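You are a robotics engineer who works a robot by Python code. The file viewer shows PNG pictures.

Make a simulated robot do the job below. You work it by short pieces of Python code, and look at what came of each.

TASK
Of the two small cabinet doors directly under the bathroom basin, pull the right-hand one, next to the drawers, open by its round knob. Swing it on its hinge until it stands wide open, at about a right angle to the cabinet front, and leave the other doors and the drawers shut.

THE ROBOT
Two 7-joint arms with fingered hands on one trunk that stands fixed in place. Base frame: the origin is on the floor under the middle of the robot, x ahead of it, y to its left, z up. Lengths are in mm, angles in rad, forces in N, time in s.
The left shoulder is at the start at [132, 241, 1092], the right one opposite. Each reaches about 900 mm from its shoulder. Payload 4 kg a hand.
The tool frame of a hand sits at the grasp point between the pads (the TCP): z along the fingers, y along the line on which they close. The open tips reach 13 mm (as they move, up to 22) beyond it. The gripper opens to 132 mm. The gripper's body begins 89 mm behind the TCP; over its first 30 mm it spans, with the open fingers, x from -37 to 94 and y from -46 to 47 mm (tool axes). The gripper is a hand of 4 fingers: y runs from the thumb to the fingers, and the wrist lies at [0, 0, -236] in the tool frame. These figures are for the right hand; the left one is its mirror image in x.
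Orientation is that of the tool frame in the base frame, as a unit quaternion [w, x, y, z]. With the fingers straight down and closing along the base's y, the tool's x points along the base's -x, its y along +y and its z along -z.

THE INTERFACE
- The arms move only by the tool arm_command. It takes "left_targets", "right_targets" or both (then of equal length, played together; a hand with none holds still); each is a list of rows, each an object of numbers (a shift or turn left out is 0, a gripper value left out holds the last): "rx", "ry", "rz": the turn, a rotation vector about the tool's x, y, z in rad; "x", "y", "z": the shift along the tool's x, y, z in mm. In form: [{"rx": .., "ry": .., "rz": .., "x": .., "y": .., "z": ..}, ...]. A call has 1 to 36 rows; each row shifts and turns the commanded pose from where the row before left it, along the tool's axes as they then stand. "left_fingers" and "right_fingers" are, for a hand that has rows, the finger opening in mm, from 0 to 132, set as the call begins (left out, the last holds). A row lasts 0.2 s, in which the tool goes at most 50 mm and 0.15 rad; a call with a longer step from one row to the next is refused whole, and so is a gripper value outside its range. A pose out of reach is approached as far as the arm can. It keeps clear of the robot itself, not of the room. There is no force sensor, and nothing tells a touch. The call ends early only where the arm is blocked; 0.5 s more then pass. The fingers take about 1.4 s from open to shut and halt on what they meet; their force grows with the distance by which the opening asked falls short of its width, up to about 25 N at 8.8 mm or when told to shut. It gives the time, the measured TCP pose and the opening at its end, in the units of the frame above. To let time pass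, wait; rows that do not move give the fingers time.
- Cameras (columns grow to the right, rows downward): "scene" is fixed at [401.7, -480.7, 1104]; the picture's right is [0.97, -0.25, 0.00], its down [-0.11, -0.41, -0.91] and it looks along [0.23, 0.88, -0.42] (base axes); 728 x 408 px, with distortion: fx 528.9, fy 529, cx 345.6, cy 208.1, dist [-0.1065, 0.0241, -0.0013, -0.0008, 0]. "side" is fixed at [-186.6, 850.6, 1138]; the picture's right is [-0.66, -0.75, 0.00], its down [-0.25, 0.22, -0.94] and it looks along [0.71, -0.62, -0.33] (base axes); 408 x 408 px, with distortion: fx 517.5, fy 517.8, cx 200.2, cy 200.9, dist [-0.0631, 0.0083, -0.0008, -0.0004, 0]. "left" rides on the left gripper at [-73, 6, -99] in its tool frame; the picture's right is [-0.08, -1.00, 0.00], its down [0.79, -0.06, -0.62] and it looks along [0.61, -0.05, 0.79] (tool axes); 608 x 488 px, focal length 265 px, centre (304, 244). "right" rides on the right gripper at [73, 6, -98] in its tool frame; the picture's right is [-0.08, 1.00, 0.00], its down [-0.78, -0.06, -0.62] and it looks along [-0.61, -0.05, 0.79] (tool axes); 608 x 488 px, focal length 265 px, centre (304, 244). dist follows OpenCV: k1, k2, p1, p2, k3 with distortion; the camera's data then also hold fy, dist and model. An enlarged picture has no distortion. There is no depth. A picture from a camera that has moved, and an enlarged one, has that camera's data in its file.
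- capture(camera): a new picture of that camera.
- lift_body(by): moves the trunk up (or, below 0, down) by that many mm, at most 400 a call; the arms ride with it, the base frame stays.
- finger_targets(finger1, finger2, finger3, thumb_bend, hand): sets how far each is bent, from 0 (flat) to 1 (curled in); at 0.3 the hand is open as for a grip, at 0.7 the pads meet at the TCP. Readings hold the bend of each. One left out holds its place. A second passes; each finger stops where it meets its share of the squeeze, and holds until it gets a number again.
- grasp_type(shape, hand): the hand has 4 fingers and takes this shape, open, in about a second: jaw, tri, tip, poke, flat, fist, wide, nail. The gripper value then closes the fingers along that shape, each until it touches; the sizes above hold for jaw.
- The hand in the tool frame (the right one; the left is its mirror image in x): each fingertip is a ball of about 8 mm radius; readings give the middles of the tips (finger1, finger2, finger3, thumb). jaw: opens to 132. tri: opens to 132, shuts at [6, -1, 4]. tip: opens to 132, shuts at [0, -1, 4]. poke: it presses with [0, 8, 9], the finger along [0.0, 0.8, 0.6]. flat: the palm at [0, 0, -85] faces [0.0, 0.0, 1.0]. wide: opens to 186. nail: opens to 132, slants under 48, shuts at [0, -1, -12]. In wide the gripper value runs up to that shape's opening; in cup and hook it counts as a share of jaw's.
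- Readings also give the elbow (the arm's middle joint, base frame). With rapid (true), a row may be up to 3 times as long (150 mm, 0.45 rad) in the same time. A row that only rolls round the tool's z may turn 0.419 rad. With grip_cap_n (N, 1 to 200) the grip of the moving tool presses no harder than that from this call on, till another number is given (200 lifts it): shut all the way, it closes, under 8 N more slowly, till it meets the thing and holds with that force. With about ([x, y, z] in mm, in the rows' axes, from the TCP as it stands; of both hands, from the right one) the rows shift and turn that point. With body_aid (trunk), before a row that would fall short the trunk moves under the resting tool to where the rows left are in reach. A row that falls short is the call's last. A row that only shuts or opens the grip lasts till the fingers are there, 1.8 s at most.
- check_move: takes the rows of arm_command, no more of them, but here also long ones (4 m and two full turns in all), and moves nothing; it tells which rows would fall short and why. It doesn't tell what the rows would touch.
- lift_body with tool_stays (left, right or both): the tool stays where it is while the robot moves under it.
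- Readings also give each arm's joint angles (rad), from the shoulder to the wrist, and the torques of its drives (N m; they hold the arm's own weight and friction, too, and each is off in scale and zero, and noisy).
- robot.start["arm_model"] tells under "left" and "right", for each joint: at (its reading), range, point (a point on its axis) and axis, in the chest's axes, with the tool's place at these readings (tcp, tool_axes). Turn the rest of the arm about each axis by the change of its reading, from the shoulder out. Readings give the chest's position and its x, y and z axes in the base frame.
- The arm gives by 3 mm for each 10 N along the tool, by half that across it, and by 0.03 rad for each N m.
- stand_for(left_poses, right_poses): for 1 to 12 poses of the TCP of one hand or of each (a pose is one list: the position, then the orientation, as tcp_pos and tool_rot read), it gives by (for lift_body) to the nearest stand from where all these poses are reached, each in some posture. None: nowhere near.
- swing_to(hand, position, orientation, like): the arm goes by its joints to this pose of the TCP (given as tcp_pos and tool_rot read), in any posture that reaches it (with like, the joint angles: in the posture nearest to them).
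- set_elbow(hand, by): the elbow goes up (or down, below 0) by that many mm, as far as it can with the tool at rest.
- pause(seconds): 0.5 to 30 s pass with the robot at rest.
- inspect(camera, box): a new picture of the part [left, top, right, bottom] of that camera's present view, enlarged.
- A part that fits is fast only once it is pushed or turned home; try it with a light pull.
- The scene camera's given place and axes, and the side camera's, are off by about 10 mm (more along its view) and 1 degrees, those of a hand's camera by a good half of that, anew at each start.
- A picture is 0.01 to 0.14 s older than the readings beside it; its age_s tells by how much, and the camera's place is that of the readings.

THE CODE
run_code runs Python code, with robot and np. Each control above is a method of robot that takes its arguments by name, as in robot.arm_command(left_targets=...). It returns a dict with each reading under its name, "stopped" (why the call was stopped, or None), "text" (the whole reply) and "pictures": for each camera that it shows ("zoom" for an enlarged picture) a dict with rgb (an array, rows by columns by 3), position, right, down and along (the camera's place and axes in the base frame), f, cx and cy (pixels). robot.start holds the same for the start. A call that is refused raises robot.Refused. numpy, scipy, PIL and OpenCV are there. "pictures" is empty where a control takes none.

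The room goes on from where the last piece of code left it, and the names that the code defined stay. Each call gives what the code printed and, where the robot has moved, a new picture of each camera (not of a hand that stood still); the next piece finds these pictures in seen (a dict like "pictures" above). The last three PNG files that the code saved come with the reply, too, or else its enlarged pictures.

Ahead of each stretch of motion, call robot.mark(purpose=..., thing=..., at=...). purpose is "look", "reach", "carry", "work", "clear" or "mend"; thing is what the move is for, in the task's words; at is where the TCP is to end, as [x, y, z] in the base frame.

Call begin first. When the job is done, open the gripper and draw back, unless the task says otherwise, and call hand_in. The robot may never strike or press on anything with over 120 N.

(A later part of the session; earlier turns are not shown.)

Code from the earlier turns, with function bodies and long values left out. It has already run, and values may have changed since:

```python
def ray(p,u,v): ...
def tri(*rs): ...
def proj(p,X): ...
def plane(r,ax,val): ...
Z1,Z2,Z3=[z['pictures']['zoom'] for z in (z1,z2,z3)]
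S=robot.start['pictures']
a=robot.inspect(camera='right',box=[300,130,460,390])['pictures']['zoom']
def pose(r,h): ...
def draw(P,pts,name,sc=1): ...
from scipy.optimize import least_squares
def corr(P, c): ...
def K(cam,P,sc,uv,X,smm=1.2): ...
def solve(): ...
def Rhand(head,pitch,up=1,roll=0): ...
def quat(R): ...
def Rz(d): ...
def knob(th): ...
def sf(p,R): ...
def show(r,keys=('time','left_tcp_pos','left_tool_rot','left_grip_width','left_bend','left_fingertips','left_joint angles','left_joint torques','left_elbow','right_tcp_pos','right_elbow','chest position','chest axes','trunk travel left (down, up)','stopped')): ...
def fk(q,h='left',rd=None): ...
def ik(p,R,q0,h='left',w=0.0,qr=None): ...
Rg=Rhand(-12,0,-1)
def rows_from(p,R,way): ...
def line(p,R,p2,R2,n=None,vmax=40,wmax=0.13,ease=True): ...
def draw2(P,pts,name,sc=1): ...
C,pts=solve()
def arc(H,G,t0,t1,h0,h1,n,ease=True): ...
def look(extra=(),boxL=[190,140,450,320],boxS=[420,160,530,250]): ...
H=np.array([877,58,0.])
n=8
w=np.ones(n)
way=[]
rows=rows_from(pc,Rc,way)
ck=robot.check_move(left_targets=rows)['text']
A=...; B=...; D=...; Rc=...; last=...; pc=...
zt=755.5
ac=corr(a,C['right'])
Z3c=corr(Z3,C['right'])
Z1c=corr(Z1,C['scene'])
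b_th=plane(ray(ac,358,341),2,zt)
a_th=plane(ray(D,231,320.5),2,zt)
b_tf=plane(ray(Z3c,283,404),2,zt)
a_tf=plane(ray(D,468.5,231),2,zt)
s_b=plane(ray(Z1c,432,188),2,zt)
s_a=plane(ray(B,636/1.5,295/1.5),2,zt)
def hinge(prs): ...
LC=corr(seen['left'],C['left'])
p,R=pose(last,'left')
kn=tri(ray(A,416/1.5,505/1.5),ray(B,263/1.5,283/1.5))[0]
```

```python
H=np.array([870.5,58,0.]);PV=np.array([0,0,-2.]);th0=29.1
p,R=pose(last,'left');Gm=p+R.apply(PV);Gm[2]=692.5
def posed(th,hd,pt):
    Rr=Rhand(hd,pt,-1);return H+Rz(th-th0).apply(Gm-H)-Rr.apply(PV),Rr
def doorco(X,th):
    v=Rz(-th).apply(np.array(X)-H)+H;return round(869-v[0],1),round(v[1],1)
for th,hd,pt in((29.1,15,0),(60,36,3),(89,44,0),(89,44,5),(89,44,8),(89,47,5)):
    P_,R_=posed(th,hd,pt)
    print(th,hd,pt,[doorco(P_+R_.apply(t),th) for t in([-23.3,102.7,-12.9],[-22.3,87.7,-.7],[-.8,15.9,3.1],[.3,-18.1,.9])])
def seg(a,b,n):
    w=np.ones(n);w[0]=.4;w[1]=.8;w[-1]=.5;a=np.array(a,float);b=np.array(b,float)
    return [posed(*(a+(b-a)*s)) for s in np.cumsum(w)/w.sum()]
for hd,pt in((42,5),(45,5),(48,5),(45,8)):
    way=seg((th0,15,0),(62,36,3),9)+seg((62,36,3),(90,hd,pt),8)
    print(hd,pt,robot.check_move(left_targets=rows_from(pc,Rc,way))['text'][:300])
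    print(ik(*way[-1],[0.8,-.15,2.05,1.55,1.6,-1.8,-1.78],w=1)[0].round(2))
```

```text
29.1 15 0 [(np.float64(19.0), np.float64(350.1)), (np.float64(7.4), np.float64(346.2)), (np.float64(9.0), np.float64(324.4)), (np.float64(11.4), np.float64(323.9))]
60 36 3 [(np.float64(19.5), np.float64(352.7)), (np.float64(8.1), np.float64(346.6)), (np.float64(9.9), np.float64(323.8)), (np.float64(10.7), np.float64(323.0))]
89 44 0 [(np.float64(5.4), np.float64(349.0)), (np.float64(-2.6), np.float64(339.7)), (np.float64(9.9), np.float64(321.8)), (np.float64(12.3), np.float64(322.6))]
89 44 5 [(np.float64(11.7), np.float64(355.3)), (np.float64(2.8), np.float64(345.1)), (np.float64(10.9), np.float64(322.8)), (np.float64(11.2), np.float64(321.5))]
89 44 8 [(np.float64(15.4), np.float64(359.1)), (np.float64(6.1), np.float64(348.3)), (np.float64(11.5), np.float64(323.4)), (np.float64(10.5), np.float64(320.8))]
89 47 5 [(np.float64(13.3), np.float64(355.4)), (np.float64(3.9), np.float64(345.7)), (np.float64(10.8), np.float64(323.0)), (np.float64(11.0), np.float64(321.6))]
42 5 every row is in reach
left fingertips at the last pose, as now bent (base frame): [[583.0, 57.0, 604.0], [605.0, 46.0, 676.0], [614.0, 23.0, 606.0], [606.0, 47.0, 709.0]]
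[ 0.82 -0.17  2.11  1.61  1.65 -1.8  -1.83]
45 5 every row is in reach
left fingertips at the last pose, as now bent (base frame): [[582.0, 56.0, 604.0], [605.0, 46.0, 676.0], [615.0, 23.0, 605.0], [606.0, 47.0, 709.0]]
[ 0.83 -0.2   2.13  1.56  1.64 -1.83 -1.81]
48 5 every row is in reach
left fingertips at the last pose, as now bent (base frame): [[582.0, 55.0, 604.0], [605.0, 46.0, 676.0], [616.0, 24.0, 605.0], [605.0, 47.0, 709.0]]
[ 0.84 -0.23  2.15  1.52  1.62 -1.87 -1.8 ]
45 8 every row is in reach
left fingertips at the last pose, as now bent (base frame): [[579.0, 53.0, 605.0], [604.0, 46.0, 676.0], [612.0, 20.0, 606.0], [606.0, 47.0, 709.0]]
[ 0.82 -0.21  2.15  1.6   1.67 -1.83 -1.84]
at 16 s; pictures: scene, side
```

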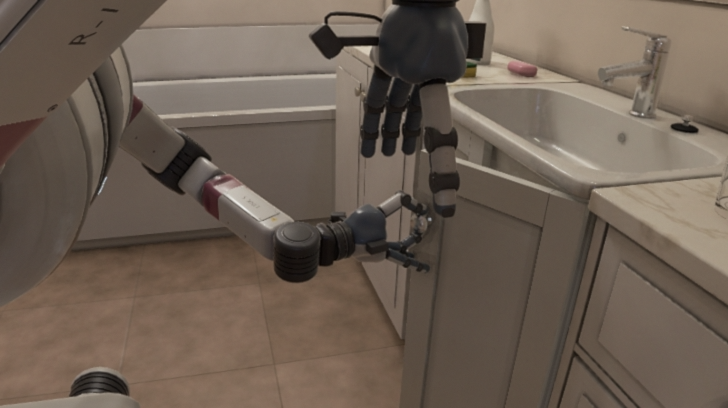

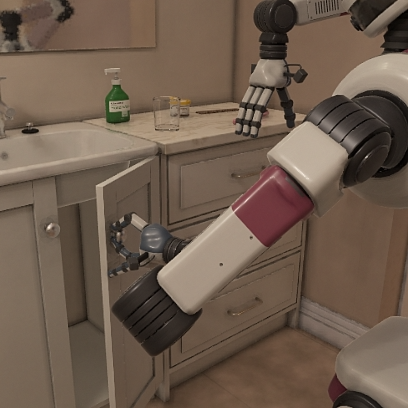

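```python
last=robot.finger_targets(finger1=0,finger3=0,finger2=0.75,thumb_bend=0.75,hand='left');show(last)
A,B=look(boxS=[380,160,500,280])
```

```text
time 16.8
left_tcp_pos [729.1, 283.6, 694.0]
left_tool_rot [0.565, -0.56, 0.428, -0.429]
left_grip_width 103.4
left_bend [0.04, 0.63, 0.03, 0.66]
left_fingertips [[-22.8, 98.6, -9.0], [-0.4, 19.1, 6.1], [23.1, 99.9, -9.4], [0.1, -16.5, 5.3]]
left_joint angles [1.084, 0.826, 2.028, 1.963, 2.262, -1.293, -1.419]
left_joint torques [7.36, 5.3, 2.36, 4.4, 0.67, 1.01, 0.02]
left_elbow [321.0, 474.9, 764.4]
right_tcp_pos [577.8, -34.7, 916.7]
right_elbow [458.1, -328.4, 1203.0]
chest position [187.6, -0.7, 997.7]
chest axes [[0.7931, 0.0, -0.6091], [0.0, 1.0, 0.0], [0.6091, 0.0, 0.7931]]
trunk travel left (down, up) [-9.0, 342.0]
stopped None
at 17 s; pictures: scene, left, side, t1.png, t2.png
```

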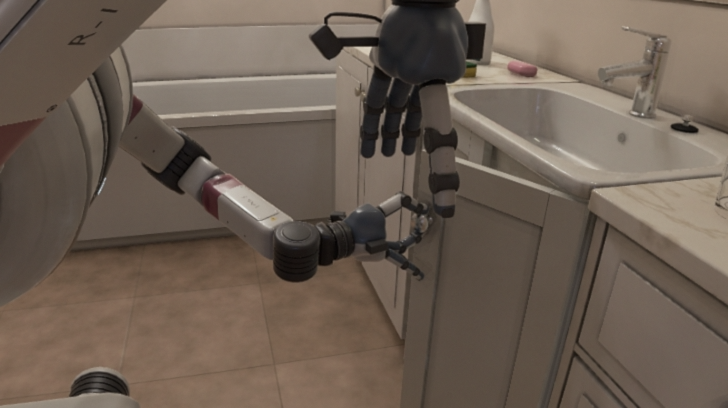

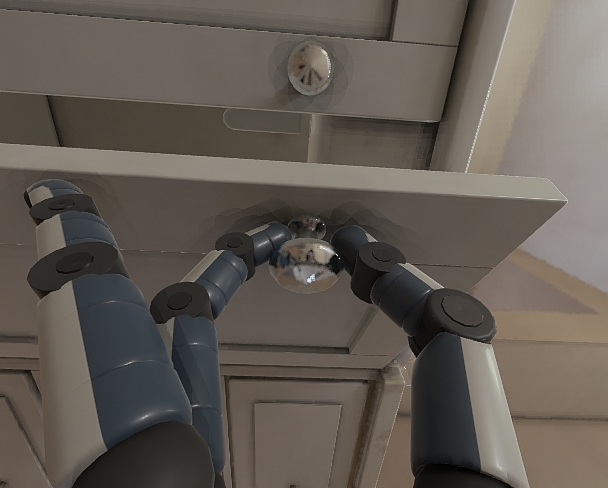

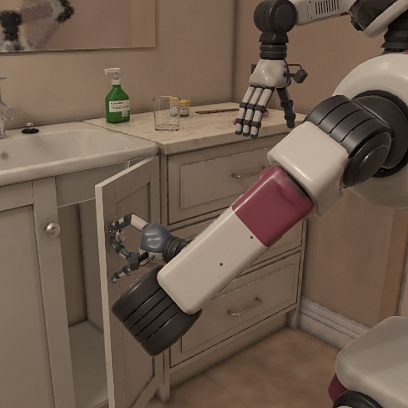

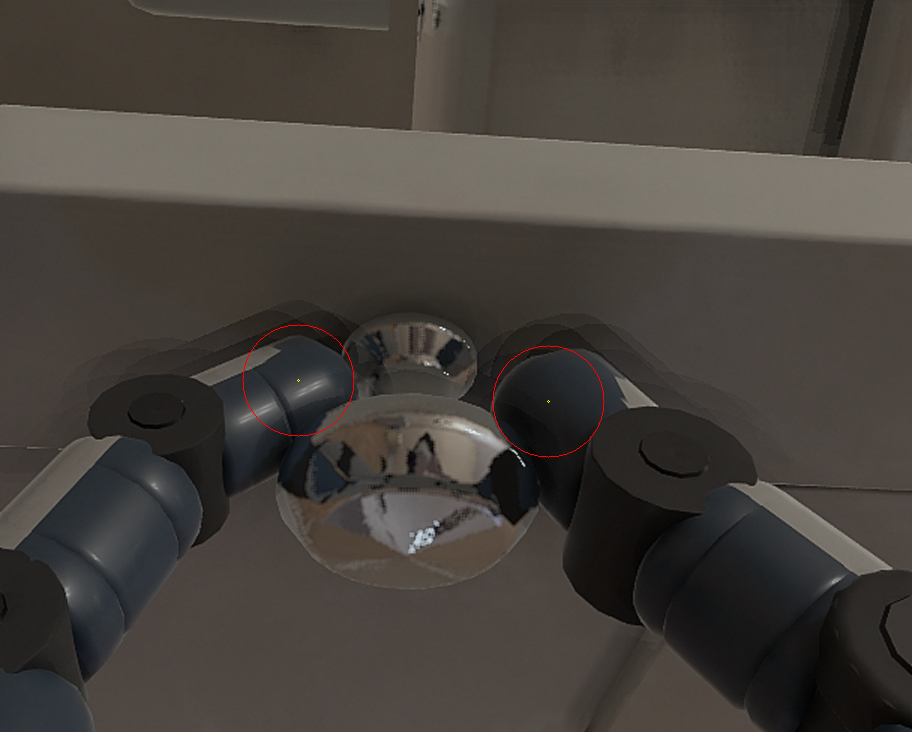

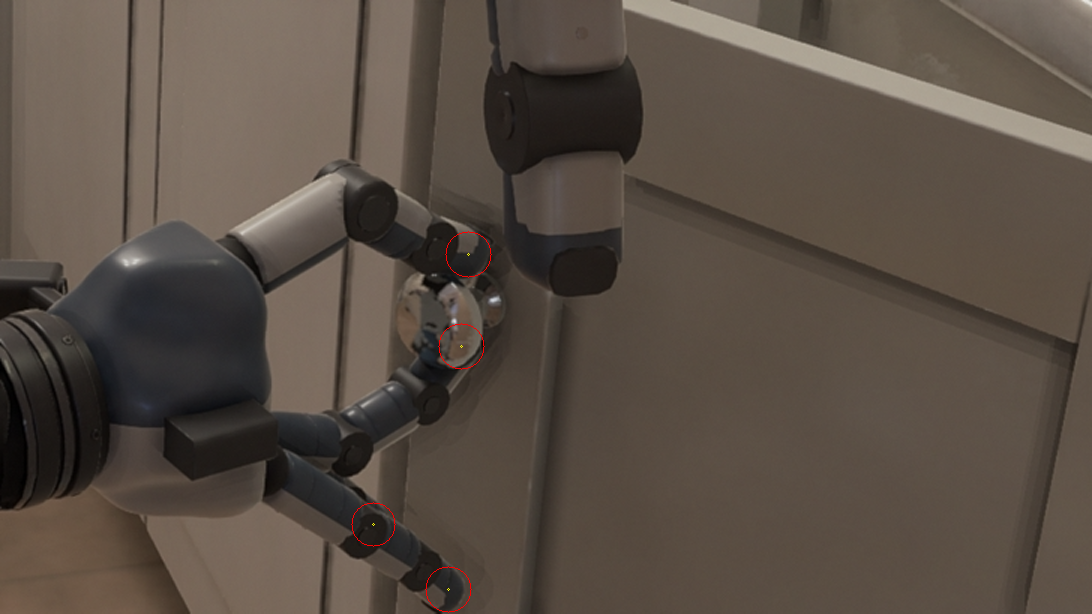

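```python
PV=np.array([0,0,1.]);th0=28.6
p,R=pose(last,'left');Gm=p+R.apply(PV);Gm[2]=693.0
way=seg((th0,15,0),(64,39,2),9);rows=rows_from(pc,Rc,way)
ck=robot.check_move(left_targets=rows)['text'];print(ck)
if 'every row is in reach' in ck:
    robot.mark(purpose='work',thing='right-hand door under the basin, pulled open by its knob',at=[float(v) for v in way[-1][0].round()])
    last=robot.arm_command(left_targets=rows);pc,Rc=way[-1];show(last);print(pc,quat(Rc))
    u=proj(S['scene'],pc);A,B=look(boxS=[int(u[0]-70),int(u[1]-50),int(u[0]+70),int(u[1]+60)])
    D=corr(robot.capture(camera='right')['pictures']['right'],C['right']);draw2(D,[(pts['door_bh'],3),(pts['door_th'],3)],'t3.png',2)
```

```text
every row is in reach
left fingertips at the last pose, as now bent (base frame): [[599.0, 171.0, 594.0], [627.0, 165.0, 673.0], [627.0, 135.0, 593.0], [627.0, 164.0, 709.0]]
time 19.0
left_tcp_pos [621.9, 160.8, 694.7]
left_tool_rot [-0.633, 0.646, -0.306, 0.299]
left_grip_width 102.5
left_bend [0.04, 0.61, 0.01, 0.67]
left_fingertips [[-22.6, 97.4, -8.4], [-0.2, 21.7, 7.3], [22.6, 100.9, -10.4], [-0.8, -15.7, 4.3]]
left_joint angles [0.883, 0.225, 2.073, 1.887, 1.855, -1.813, -1.796]
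left_joint torques [4.74, -1.72, 1.24, 4.94, 0.69, -0.31, 0.04]
left_elbow [296.1, 291.6, 656.8]
right_tcp_pos [578.0, -34.9, 917.0]
right_elbow [459.9, -325.4, 1201.5]
chest position [186.9, -0.2, 998.5]
chest axes [[0.7946, 0.0002, -0.6071], [0.0, 1.0, 0.0003], [0.6071, -0.0002, 0.7946]]
trunk travel left (down, up) [-9.0, 342.0]
stopped None
[624.41043089 160.12847212 693.0348995 ] [-0.6269884228267448, 0.6492655182328334, -0.30968376642165274, 0.299058136973366]
at 19 s; pictures: scene, left, side, t1.png, t2.png, t3.png
```

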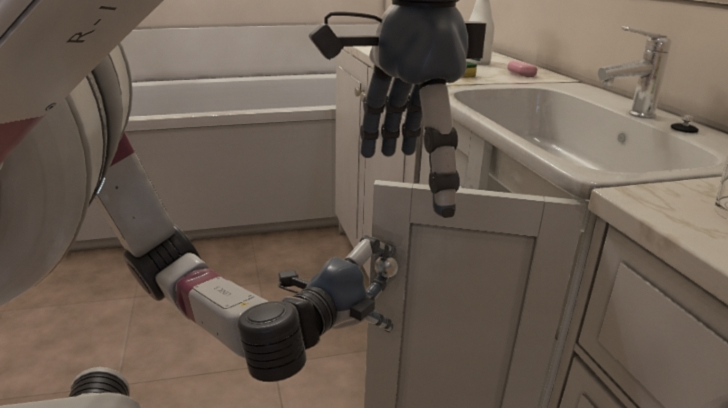

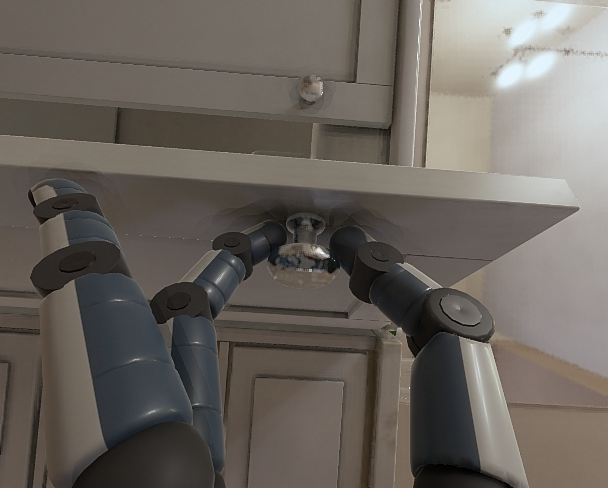

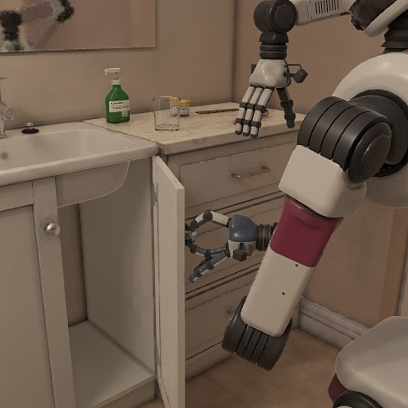

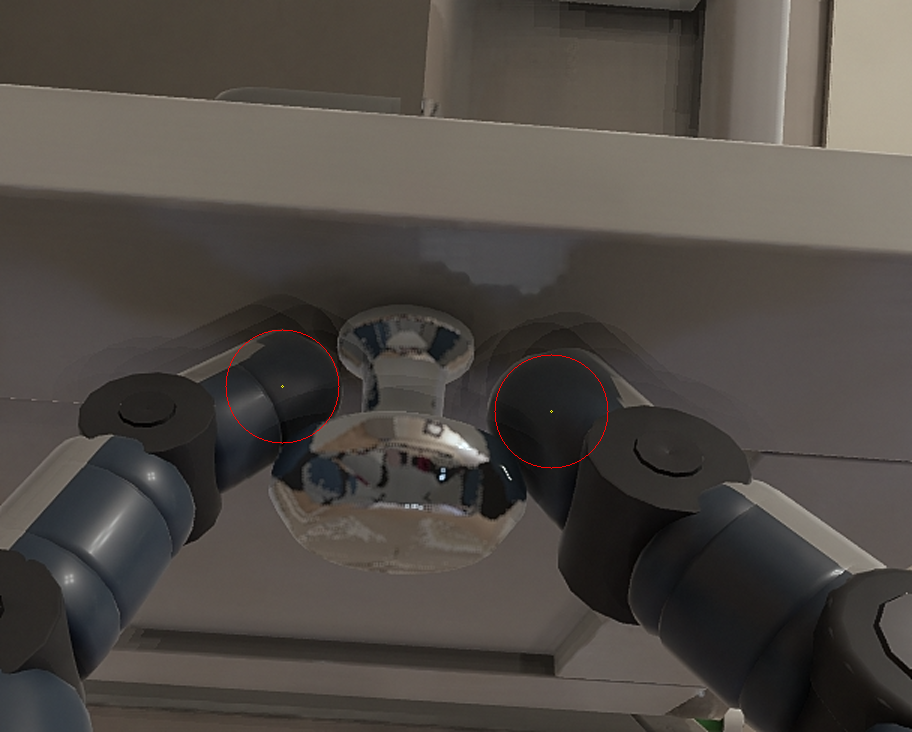

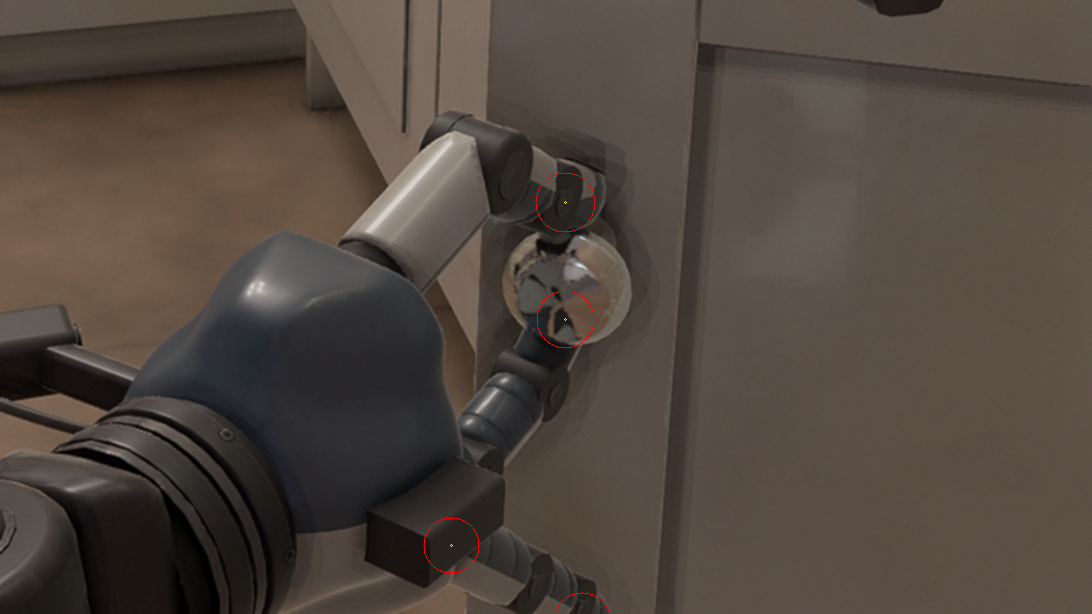

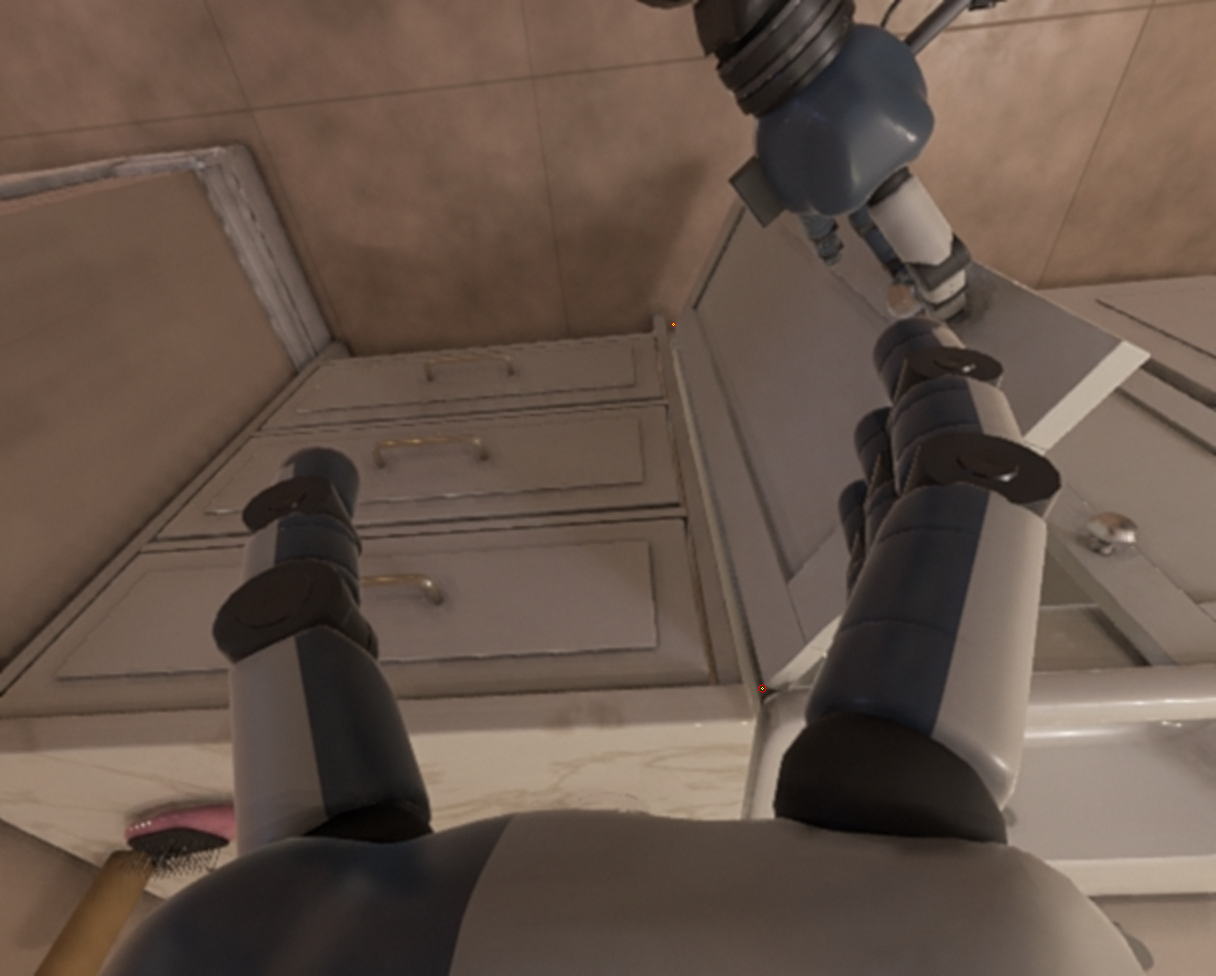

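```python
def ang(X): return round(float(np.degrees(np.arctan2(-(X[0]-869.5),X[1]-57.5))),1)
X=plane(ray(D,561,170.5),2,812);print(X,ang(X))
SC=corr(seen['scene'],C['scene']);X=plane(ray(SC,374,185),2,812);print(X,ang(X))
p,R=pose(last,'left');Gm=p+R.apply(PV);Gm[2]=694;th0=64.3
for hd in(44,46,48):
    way=seg((th0,39,2),(90,hd,5),8)
    pe,Re=way[-1]
    back=line(pe,Re,pe+[-45,-18,0],Rhand(hd-10,5,-1),n=3)+line(pe+[-45,-18,0],Rhand(hd-10,5,-1),[490,60,700],Rhand(5,5,-1),n=5)
    print(hd,pe.round(1),robot.check_move(left_targets=rows_from(pc,Rc,way+back))['text'][:300])
```

```text
[607.3 183.2 812. ] 64.4
[606.7 178.8 812. ] 65.2
44 [601.6  43.  694.1] every row is in reach
left fingertips at the last pose, as now bent (base frame): [[470.0, 83.0, 603.0], [494.0, 62.0, 678.0], [471.0, 37.0, 600.0], [494.0, 62.0, 715.0]]
46 [601.6  43.  694.1] every row is in reach
left fingertips at the last pose, as now bent (base frame): [[470.0, 83.0, 603.0], [494.0, 62.0, 678.0], [471.0, 37.0, 600.0], [494.0, 62.0, 715.0]]
48 [601.7  43.  694.1] every row is in reach
left fingertips at the last pose, as now bent (base frame): [[470.0, 83.0, 603.0], [494.0, 62.0, 678.0], [471.0, 36.0, 600.0], [494.0, 62.0, 715.0]]
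at 19 s; pictures: scene, side
```

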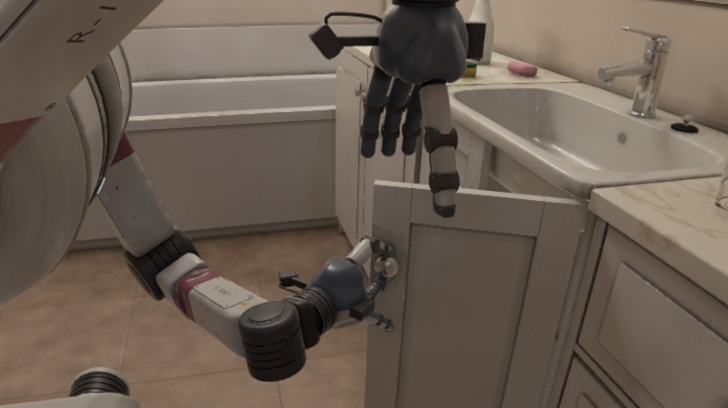

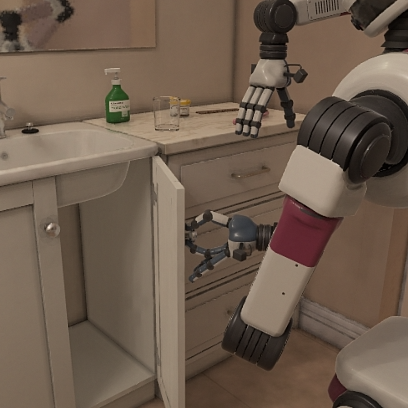

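```python
Gm=0.5*(p+R.apply(PV))+0.5*(pc+Rc.apply(PV));Gm[2]=693.5;th0=64.5
way=seg((th0,39,2),(89.3,46,5),8);rows=rows_from(pc,Rc,way)
robot.mark(purpose='work',thing='right-hand door under the basin, pulled open by its knob',at=[float(v) for v in way[-1][0].round()])
last=robot.arm_command(left_targets=rows);pc,Rc=way[-1];show(last);print(pc,quat(Rc))
u=proj(S['scene'],pc);A,B=look(boxS=[int(u[0]-70),int(u[1]-50),int(u[0]+70),min(408,int(u[1]+60))])
D=corr(robot.capture(camera='right')['pictures']['right'],C['right']);draw2(D,[(pts['door_bh'],3),(pts['door_th'],3),([869.5-293,57.5,812],2)],'t3.png',2)
```

```text
time 21.0
left_tcp_pos [599.9, 48.8, 694.9]
left_tool_rot [-0.633, 0.679, -0.273, 0.253]
left_grip_width 101.6
left_bend [0.05, 0.6, 0.0, 0.69]
left_fingertips [[-22.6, 97.4, -8.4], [0.0, 22.6, 9.2], [23.1, 102.3, -12.7], [0.1, -15.0, 6.5]]
left_joint angles [0.805, -0.208, 2.149, 1.567, 1.595, -1.827, -1.815]
left_joint torques [3.92, -7.33, 0.83, 3.87, 1.78, 0.19, 0.22]
left_elbow [268.2, 144.7, 661.1]
right_tcp_pos [578.3, -35.6, 917.3]
right_elbow [459.9, -325.4, 1201.5]
chest position [186.4, -0.0, 998.5]
chest axes [[0.7949, 0.0, -0.6068], [0.0, 1.0, 0.0], [0.6068, 0.0, 0.7949]]
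trunk travel left (down, up) [-9.0, 342.0]
stopped None
[602.73354585  47.44714167 693.58715574] [-0.626396332804664, 0.6835916430283464, -0.27618895154519657, 0.2530805462200512]
at 21 s; pictures: scene, left, side, t1.png, t2.png, t3.png
```

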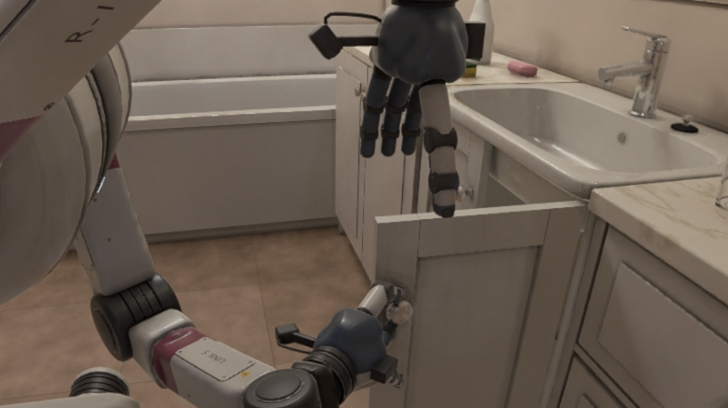

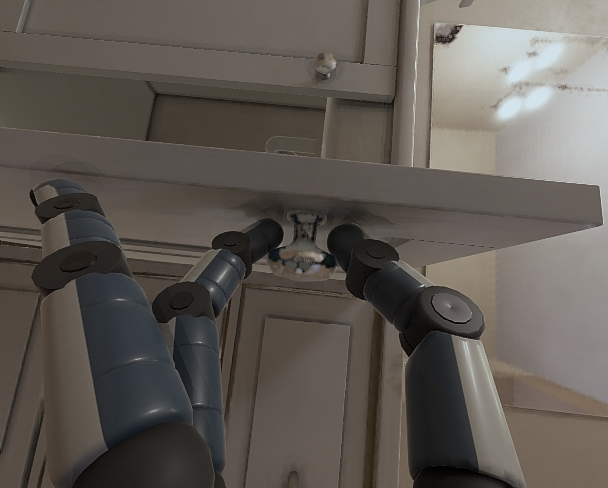

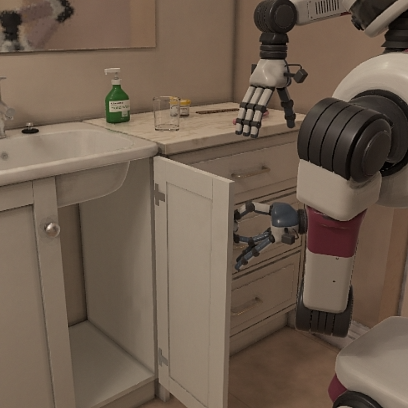

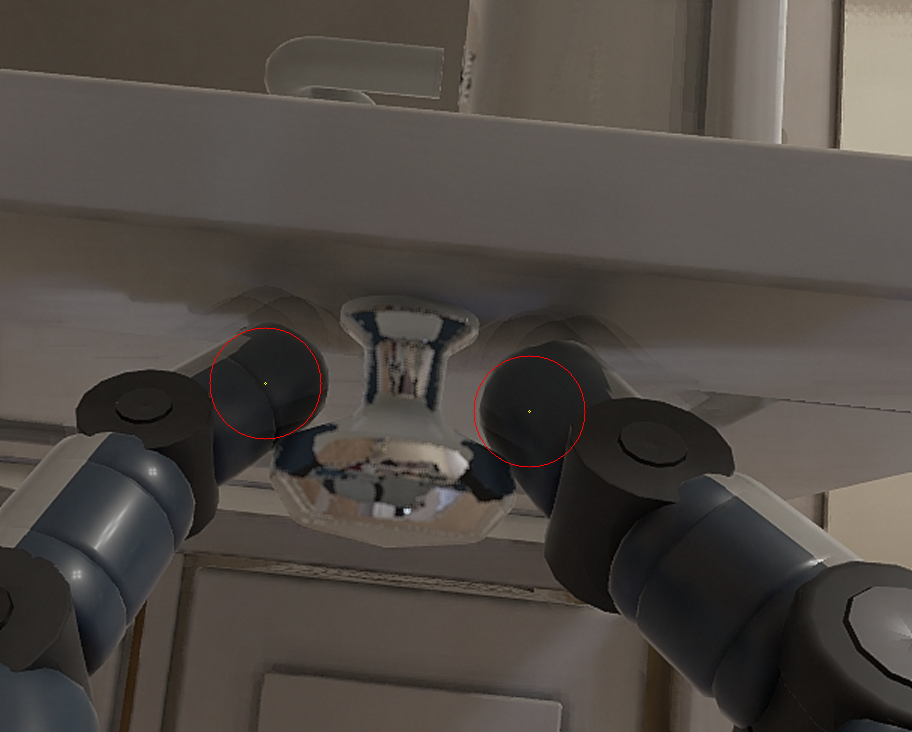

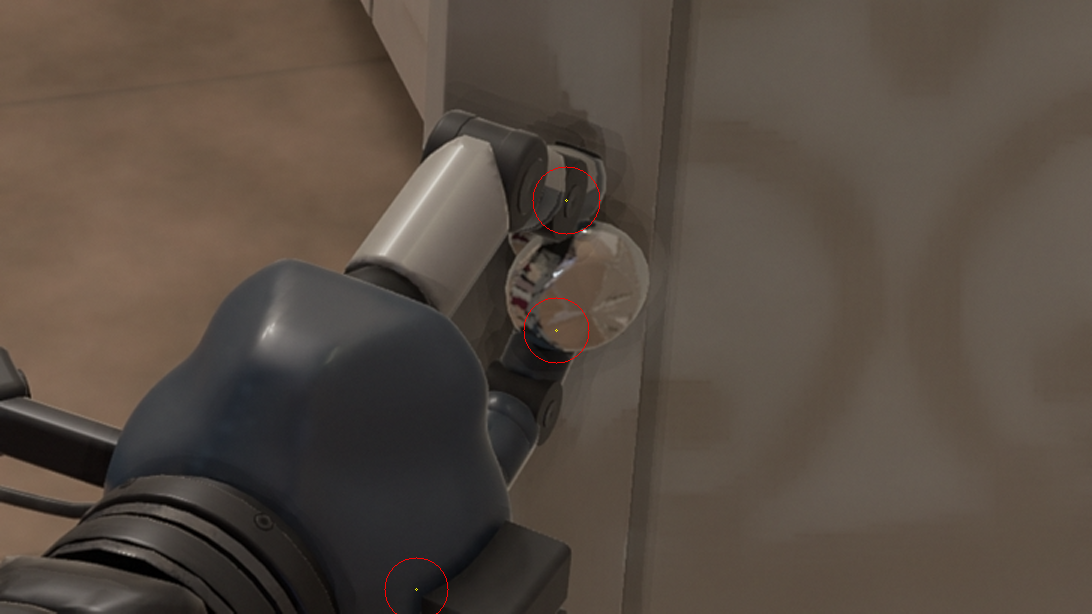

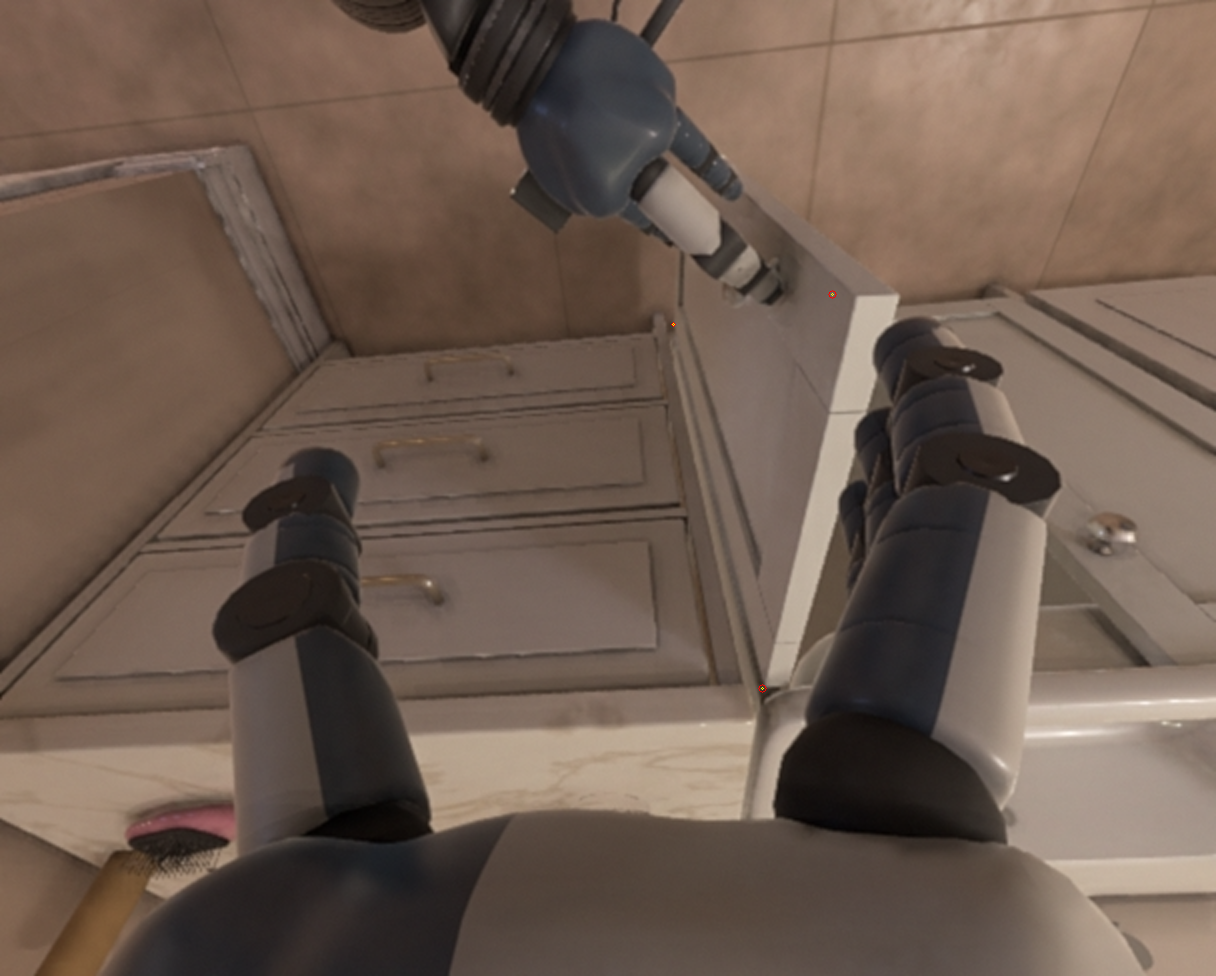

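```python
X=plane(ray(D,428,148),2,812);X2=plane(ray(D,385,343),2,812);print(X,X2,ang(X),np.degrees(np.arctan2(-(X[0]-X2[0]),X[1]-X2[1])))
from scipy.interpolate import CubicSpline
kp=np.array([pc,pc+[-42,-20,0],[505,55,700],[480,150,712]]);kh=[46,39,22,5]
t=np.r_[0,np.cumsum(np.linalg.norm(np.diff(kp,axis=0),axis=1))];cs=CubicSpline(t,np.c_[kp,kh],bc_type='natural')
w=np.array([.35,.7,1,1,1,1,1,1,.8,.4]);way=[]
for s in np.cumsum(w)/w.sum():
    v=cs(s*t[-1]);way.append((v[:3],Rhand(v[3],5,-1)))
    T=[v[:3]+way[-1][1].apply(k) for k in([-23,102,-13],[0,40,6],[0,-41,5],[0,74,5],[0,-76,5],[-94,0,-99])]
    print(v.round(),[round(float(np.hypot(max(576-x[0],0),max(65-x[1],x[1]-84,0)))) for x in T])
rows=rows_from(pc,Rc,way)
ck=robot.check_move(left_targets=rows)['text'];print(ck)
if 'every row is in reach' in ck:
    robot.mark(purpose='clear',thing='round knob of the right-hand door under the basin',at=[float(v) for v in way[-1][0].round()])
    last=robot.finger_targets(finger2=0.48,thumb_bend=0.48,hand='left');show(last)
```

```text
[577.9  67.  812. ] [865.8  62.4 812. ] 88.1 89.08461909988357
[595.  42. 693.  45.] [25, 21, 17, 24, 15, 120]
[579.  33. 693.  43.] [41, 30, 26, 33, 24, 136]
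[556.  27. 694.  38.] [61, 41, 35, 44, 33, 158]
[531.  34. 696.  31.] [78, 52, 46, 56, 43, 178]
[510.  50. 699.  24.] [95, 65, 59, 69, 57, 195]
[495.  70. 702.  18.] [109, 79, 73, 83, 70, 209]
[486.  93. 705.  13.] [119, 88, 82, 92, 79, 222]
[482. 119. 708.   9.] [131, 98, 93, 101, 90, 235]
[480. 139. 711.   6.] [142, 108, 104, 112, 101, 246]
[480. 150. 712.   5.] [148, 115, 110, 118, 108, 253]
every row is in reach
left fingertips at the last pose, as now bent (base frame): [[461.0, 173.0, 615.0], [486.0, 152.0, 688.0], [460.0, 127.0, 610.0], [486.0, 152.0, 726.0]]
time 22.4
left_tcp_pos [603.0, 48.9, 692.7]
left_tool_rot [-0.626, 0.684, -0.275, 0.253]
left_grip_width 134.3
left_bend [0.02, 0.48, 0.0, 0.47]
left_fingertips [[-22.7, 100.9, -11.2], [0.5, 43.5, 5.9], [23.4, 103.3, -13.2], [0.1, -45.8, 3.5]]
left_joint angles [0.803, -0.209, 2.155, 1.571, 1.607, -1.822, -1.813]
left_joint torques [7.04, -8.51, -0.21, 6.27, -0.9, 0.17, -0.01]
left_elbow [268.2, 144.7, 661.1]
right_tcp_pos [578.8, -35.6, 917.3]
right_elbow [459.9, -325.4, 1201.5]
chest position [187.3, -0.0, 998.3]
chest axes [[0.7943, 0.0, -0.6076], [0.0, 1.0, 0.0], [0.6076, 0.0, 0.7943]]
trunk travel left (down, up) [-9.0, 342.0]
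stopped None
at 22 s; pictures: scene, left, side
```

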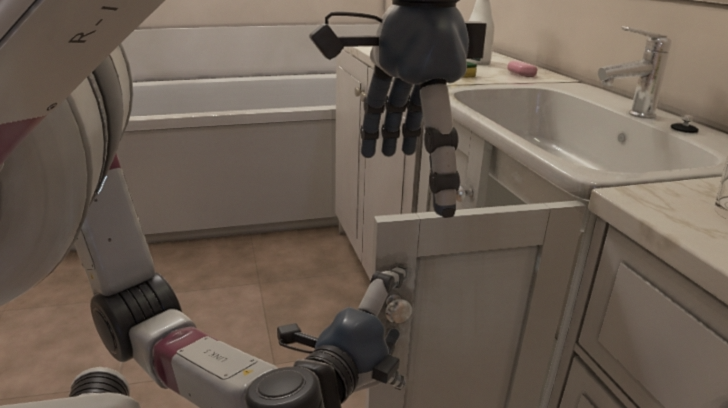

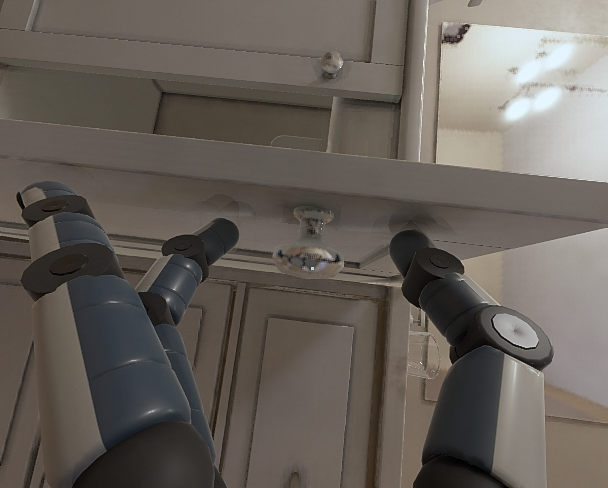

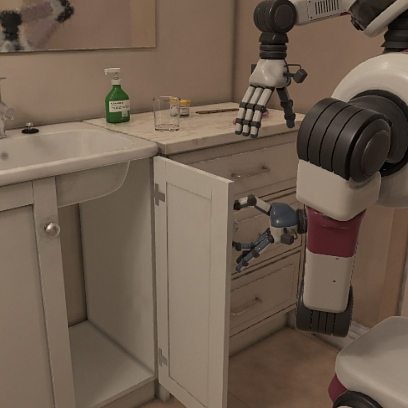

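```python
last=robot.arm_command(left_targets=rows,left_fingers=132);show(last)
D=corr(robot.capture(camera='right')['pictures']['right'],C['right']);draw2(D,[(pts['door_th'],3),([869.5-293,57.5,812],2)],'t3.png',2)
E=robot.inspect(camera='side',box=[0,130,280,408])['pictures']['zoom'];draw2(E,[],'t2.png',2)
```

```text
time 24.8
left_tcp_pos [478.8, 151.2, 710.1]
left_tool_rot [-0.498, 0.544, -0.498, 0.456]
left_grip_width 130.3
left_bend [0.0, 0.3, 0.01, 0.3]
left_fingertips [[-23.0, 102.8, -13.2], [-0.2, 74.1, 4.3], [23.1, 102.3, -11.8], [0.0, -75.9, 2.7]]
left_joint angles [0.483, 0.693, 1.899, 2.457, 1.726, -1.433, -1.763]
left_joint torques [0.04, 3.47, 0.81, 6.77, -0.92, 0.09, 0.06]
left_elbow [163.1, 437.8, 706.6]
right_tcp_pos [578.8, -35.5, 917.0]
right_elbow [458.7, -327.6, 1199.4]
chest position [188.6, 0.5, 997.4]
chest axes [[0.7929, 0.0, -0.6094], [0.0, 1.0, 0.0], [0.6094, 0.0, 0.7929]]
trunk travel left (down, up) [-9.0, 342.0]
stopped None
at 25 s; pictures: scene, left, side, t3.png, t2.png
```

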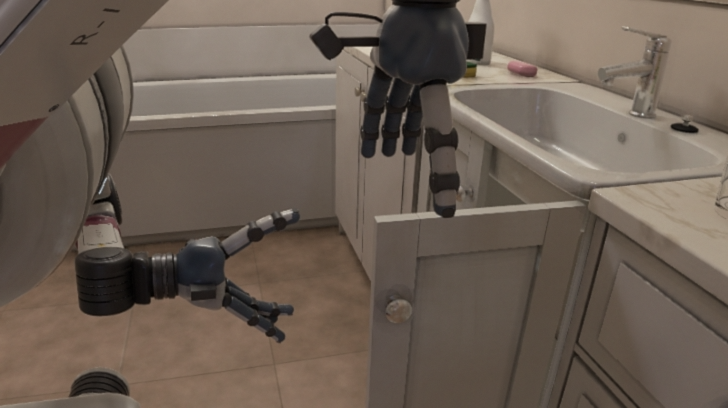

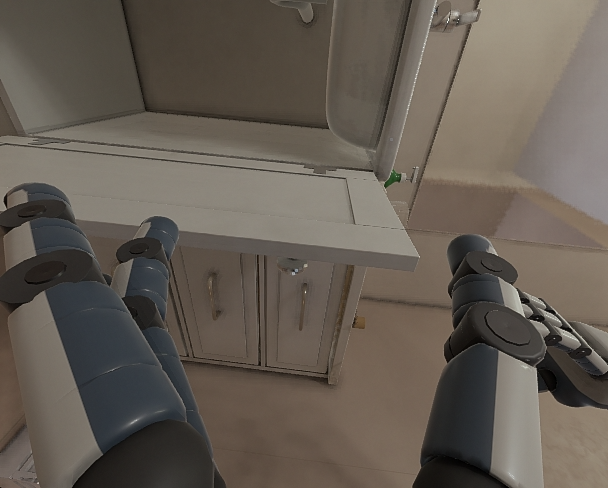

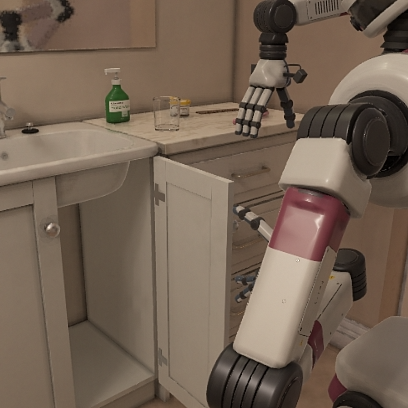

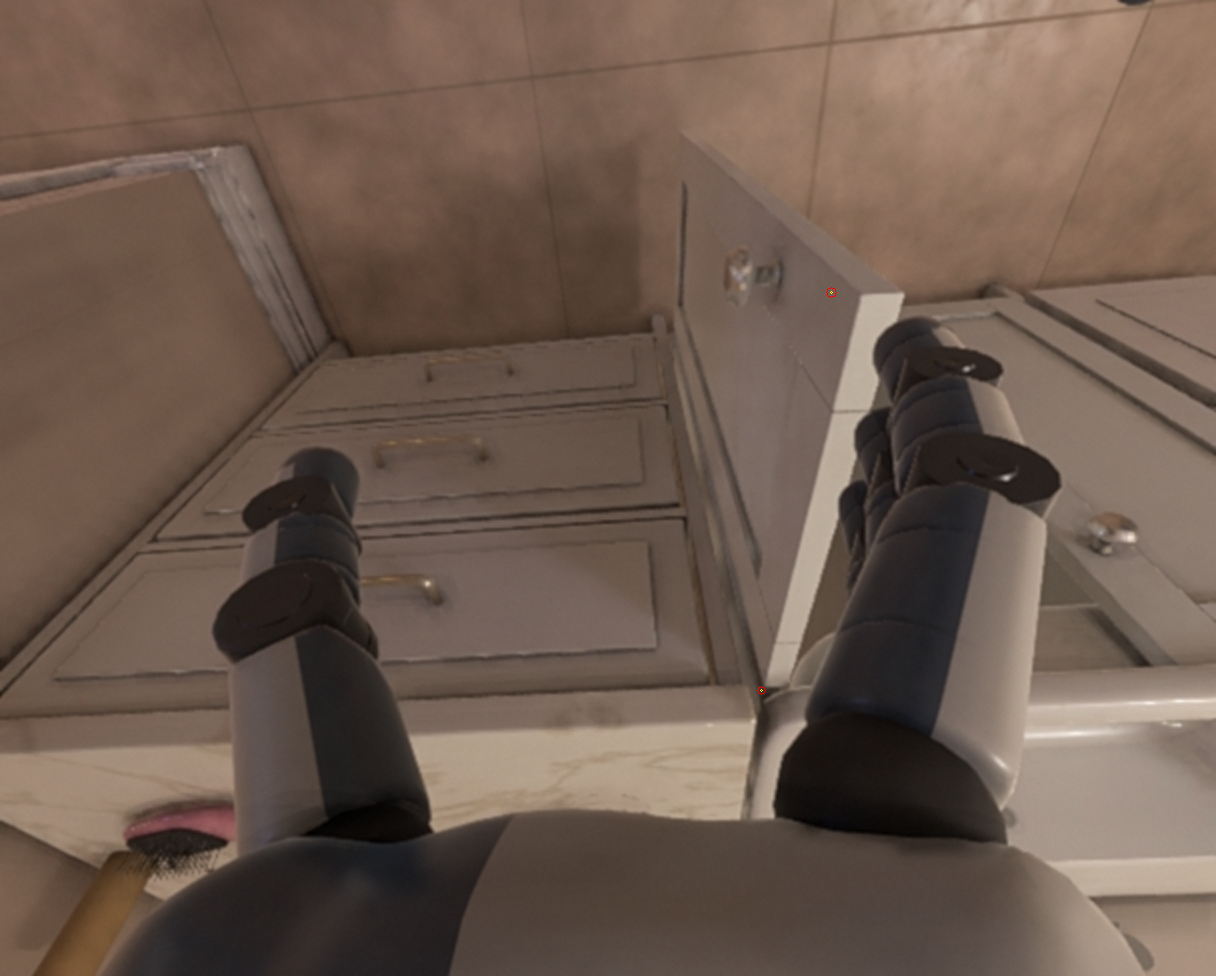

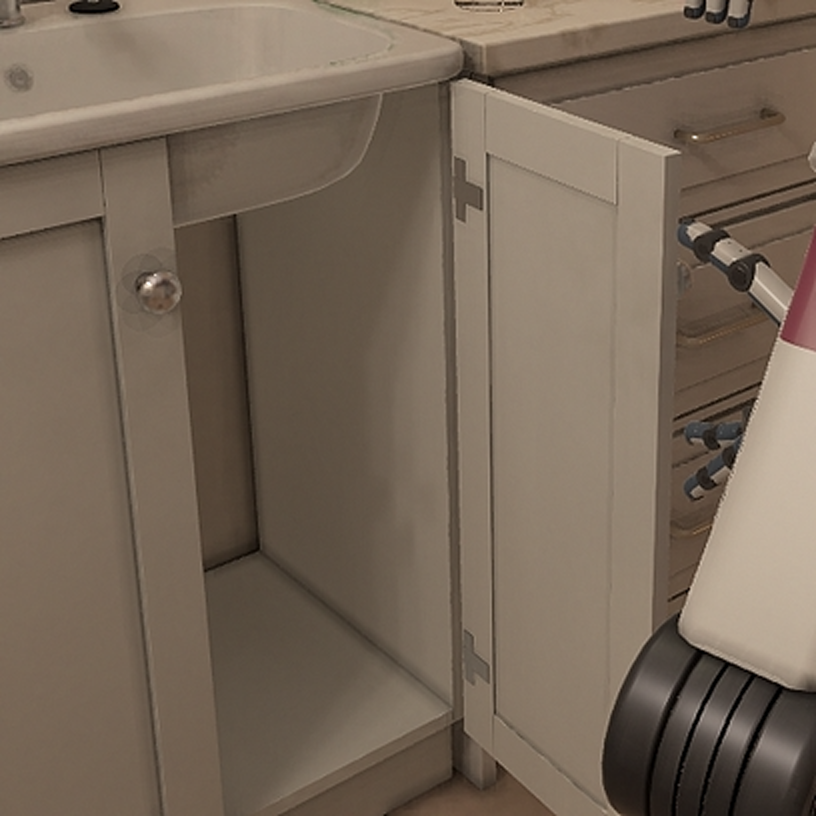

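```python
def a2(X,Y): return round(float(np.degrees(np.arctan2(-(X[0]-Y[0]),X[1]-Y[1]))),1)
X=plane(ray(D,430,147.5),2,812);X2=plane(ray(D,385,343),2,812);print(X,X2,a2(X,X2))
Ec=corr(E,C['side']);X=plane(ray(Ec,332.5,78),2,812);X2=plane(ray(Ec,243,46),2,812);print(X,X2,a2(X,X2))
print('left knob px now',ray(E,79.5,146)[1].round(4),'start',ray(Z2,109,163)[1].round(4))
```

```text
[578.5  69.  812. ] [863.2  62.8 812. ] 88.8
[574.3  92.  812. ] [809.2  81.4 812. ] 87.4
left knob px now [ 0.8473 -0.3785 -0.3725] start [ 0.8474 -0.3778 -0.373 ]
at 25 s; pictures: none, as the robot has not moved
```

Request:
hand_in()

```text
Handed in.
```

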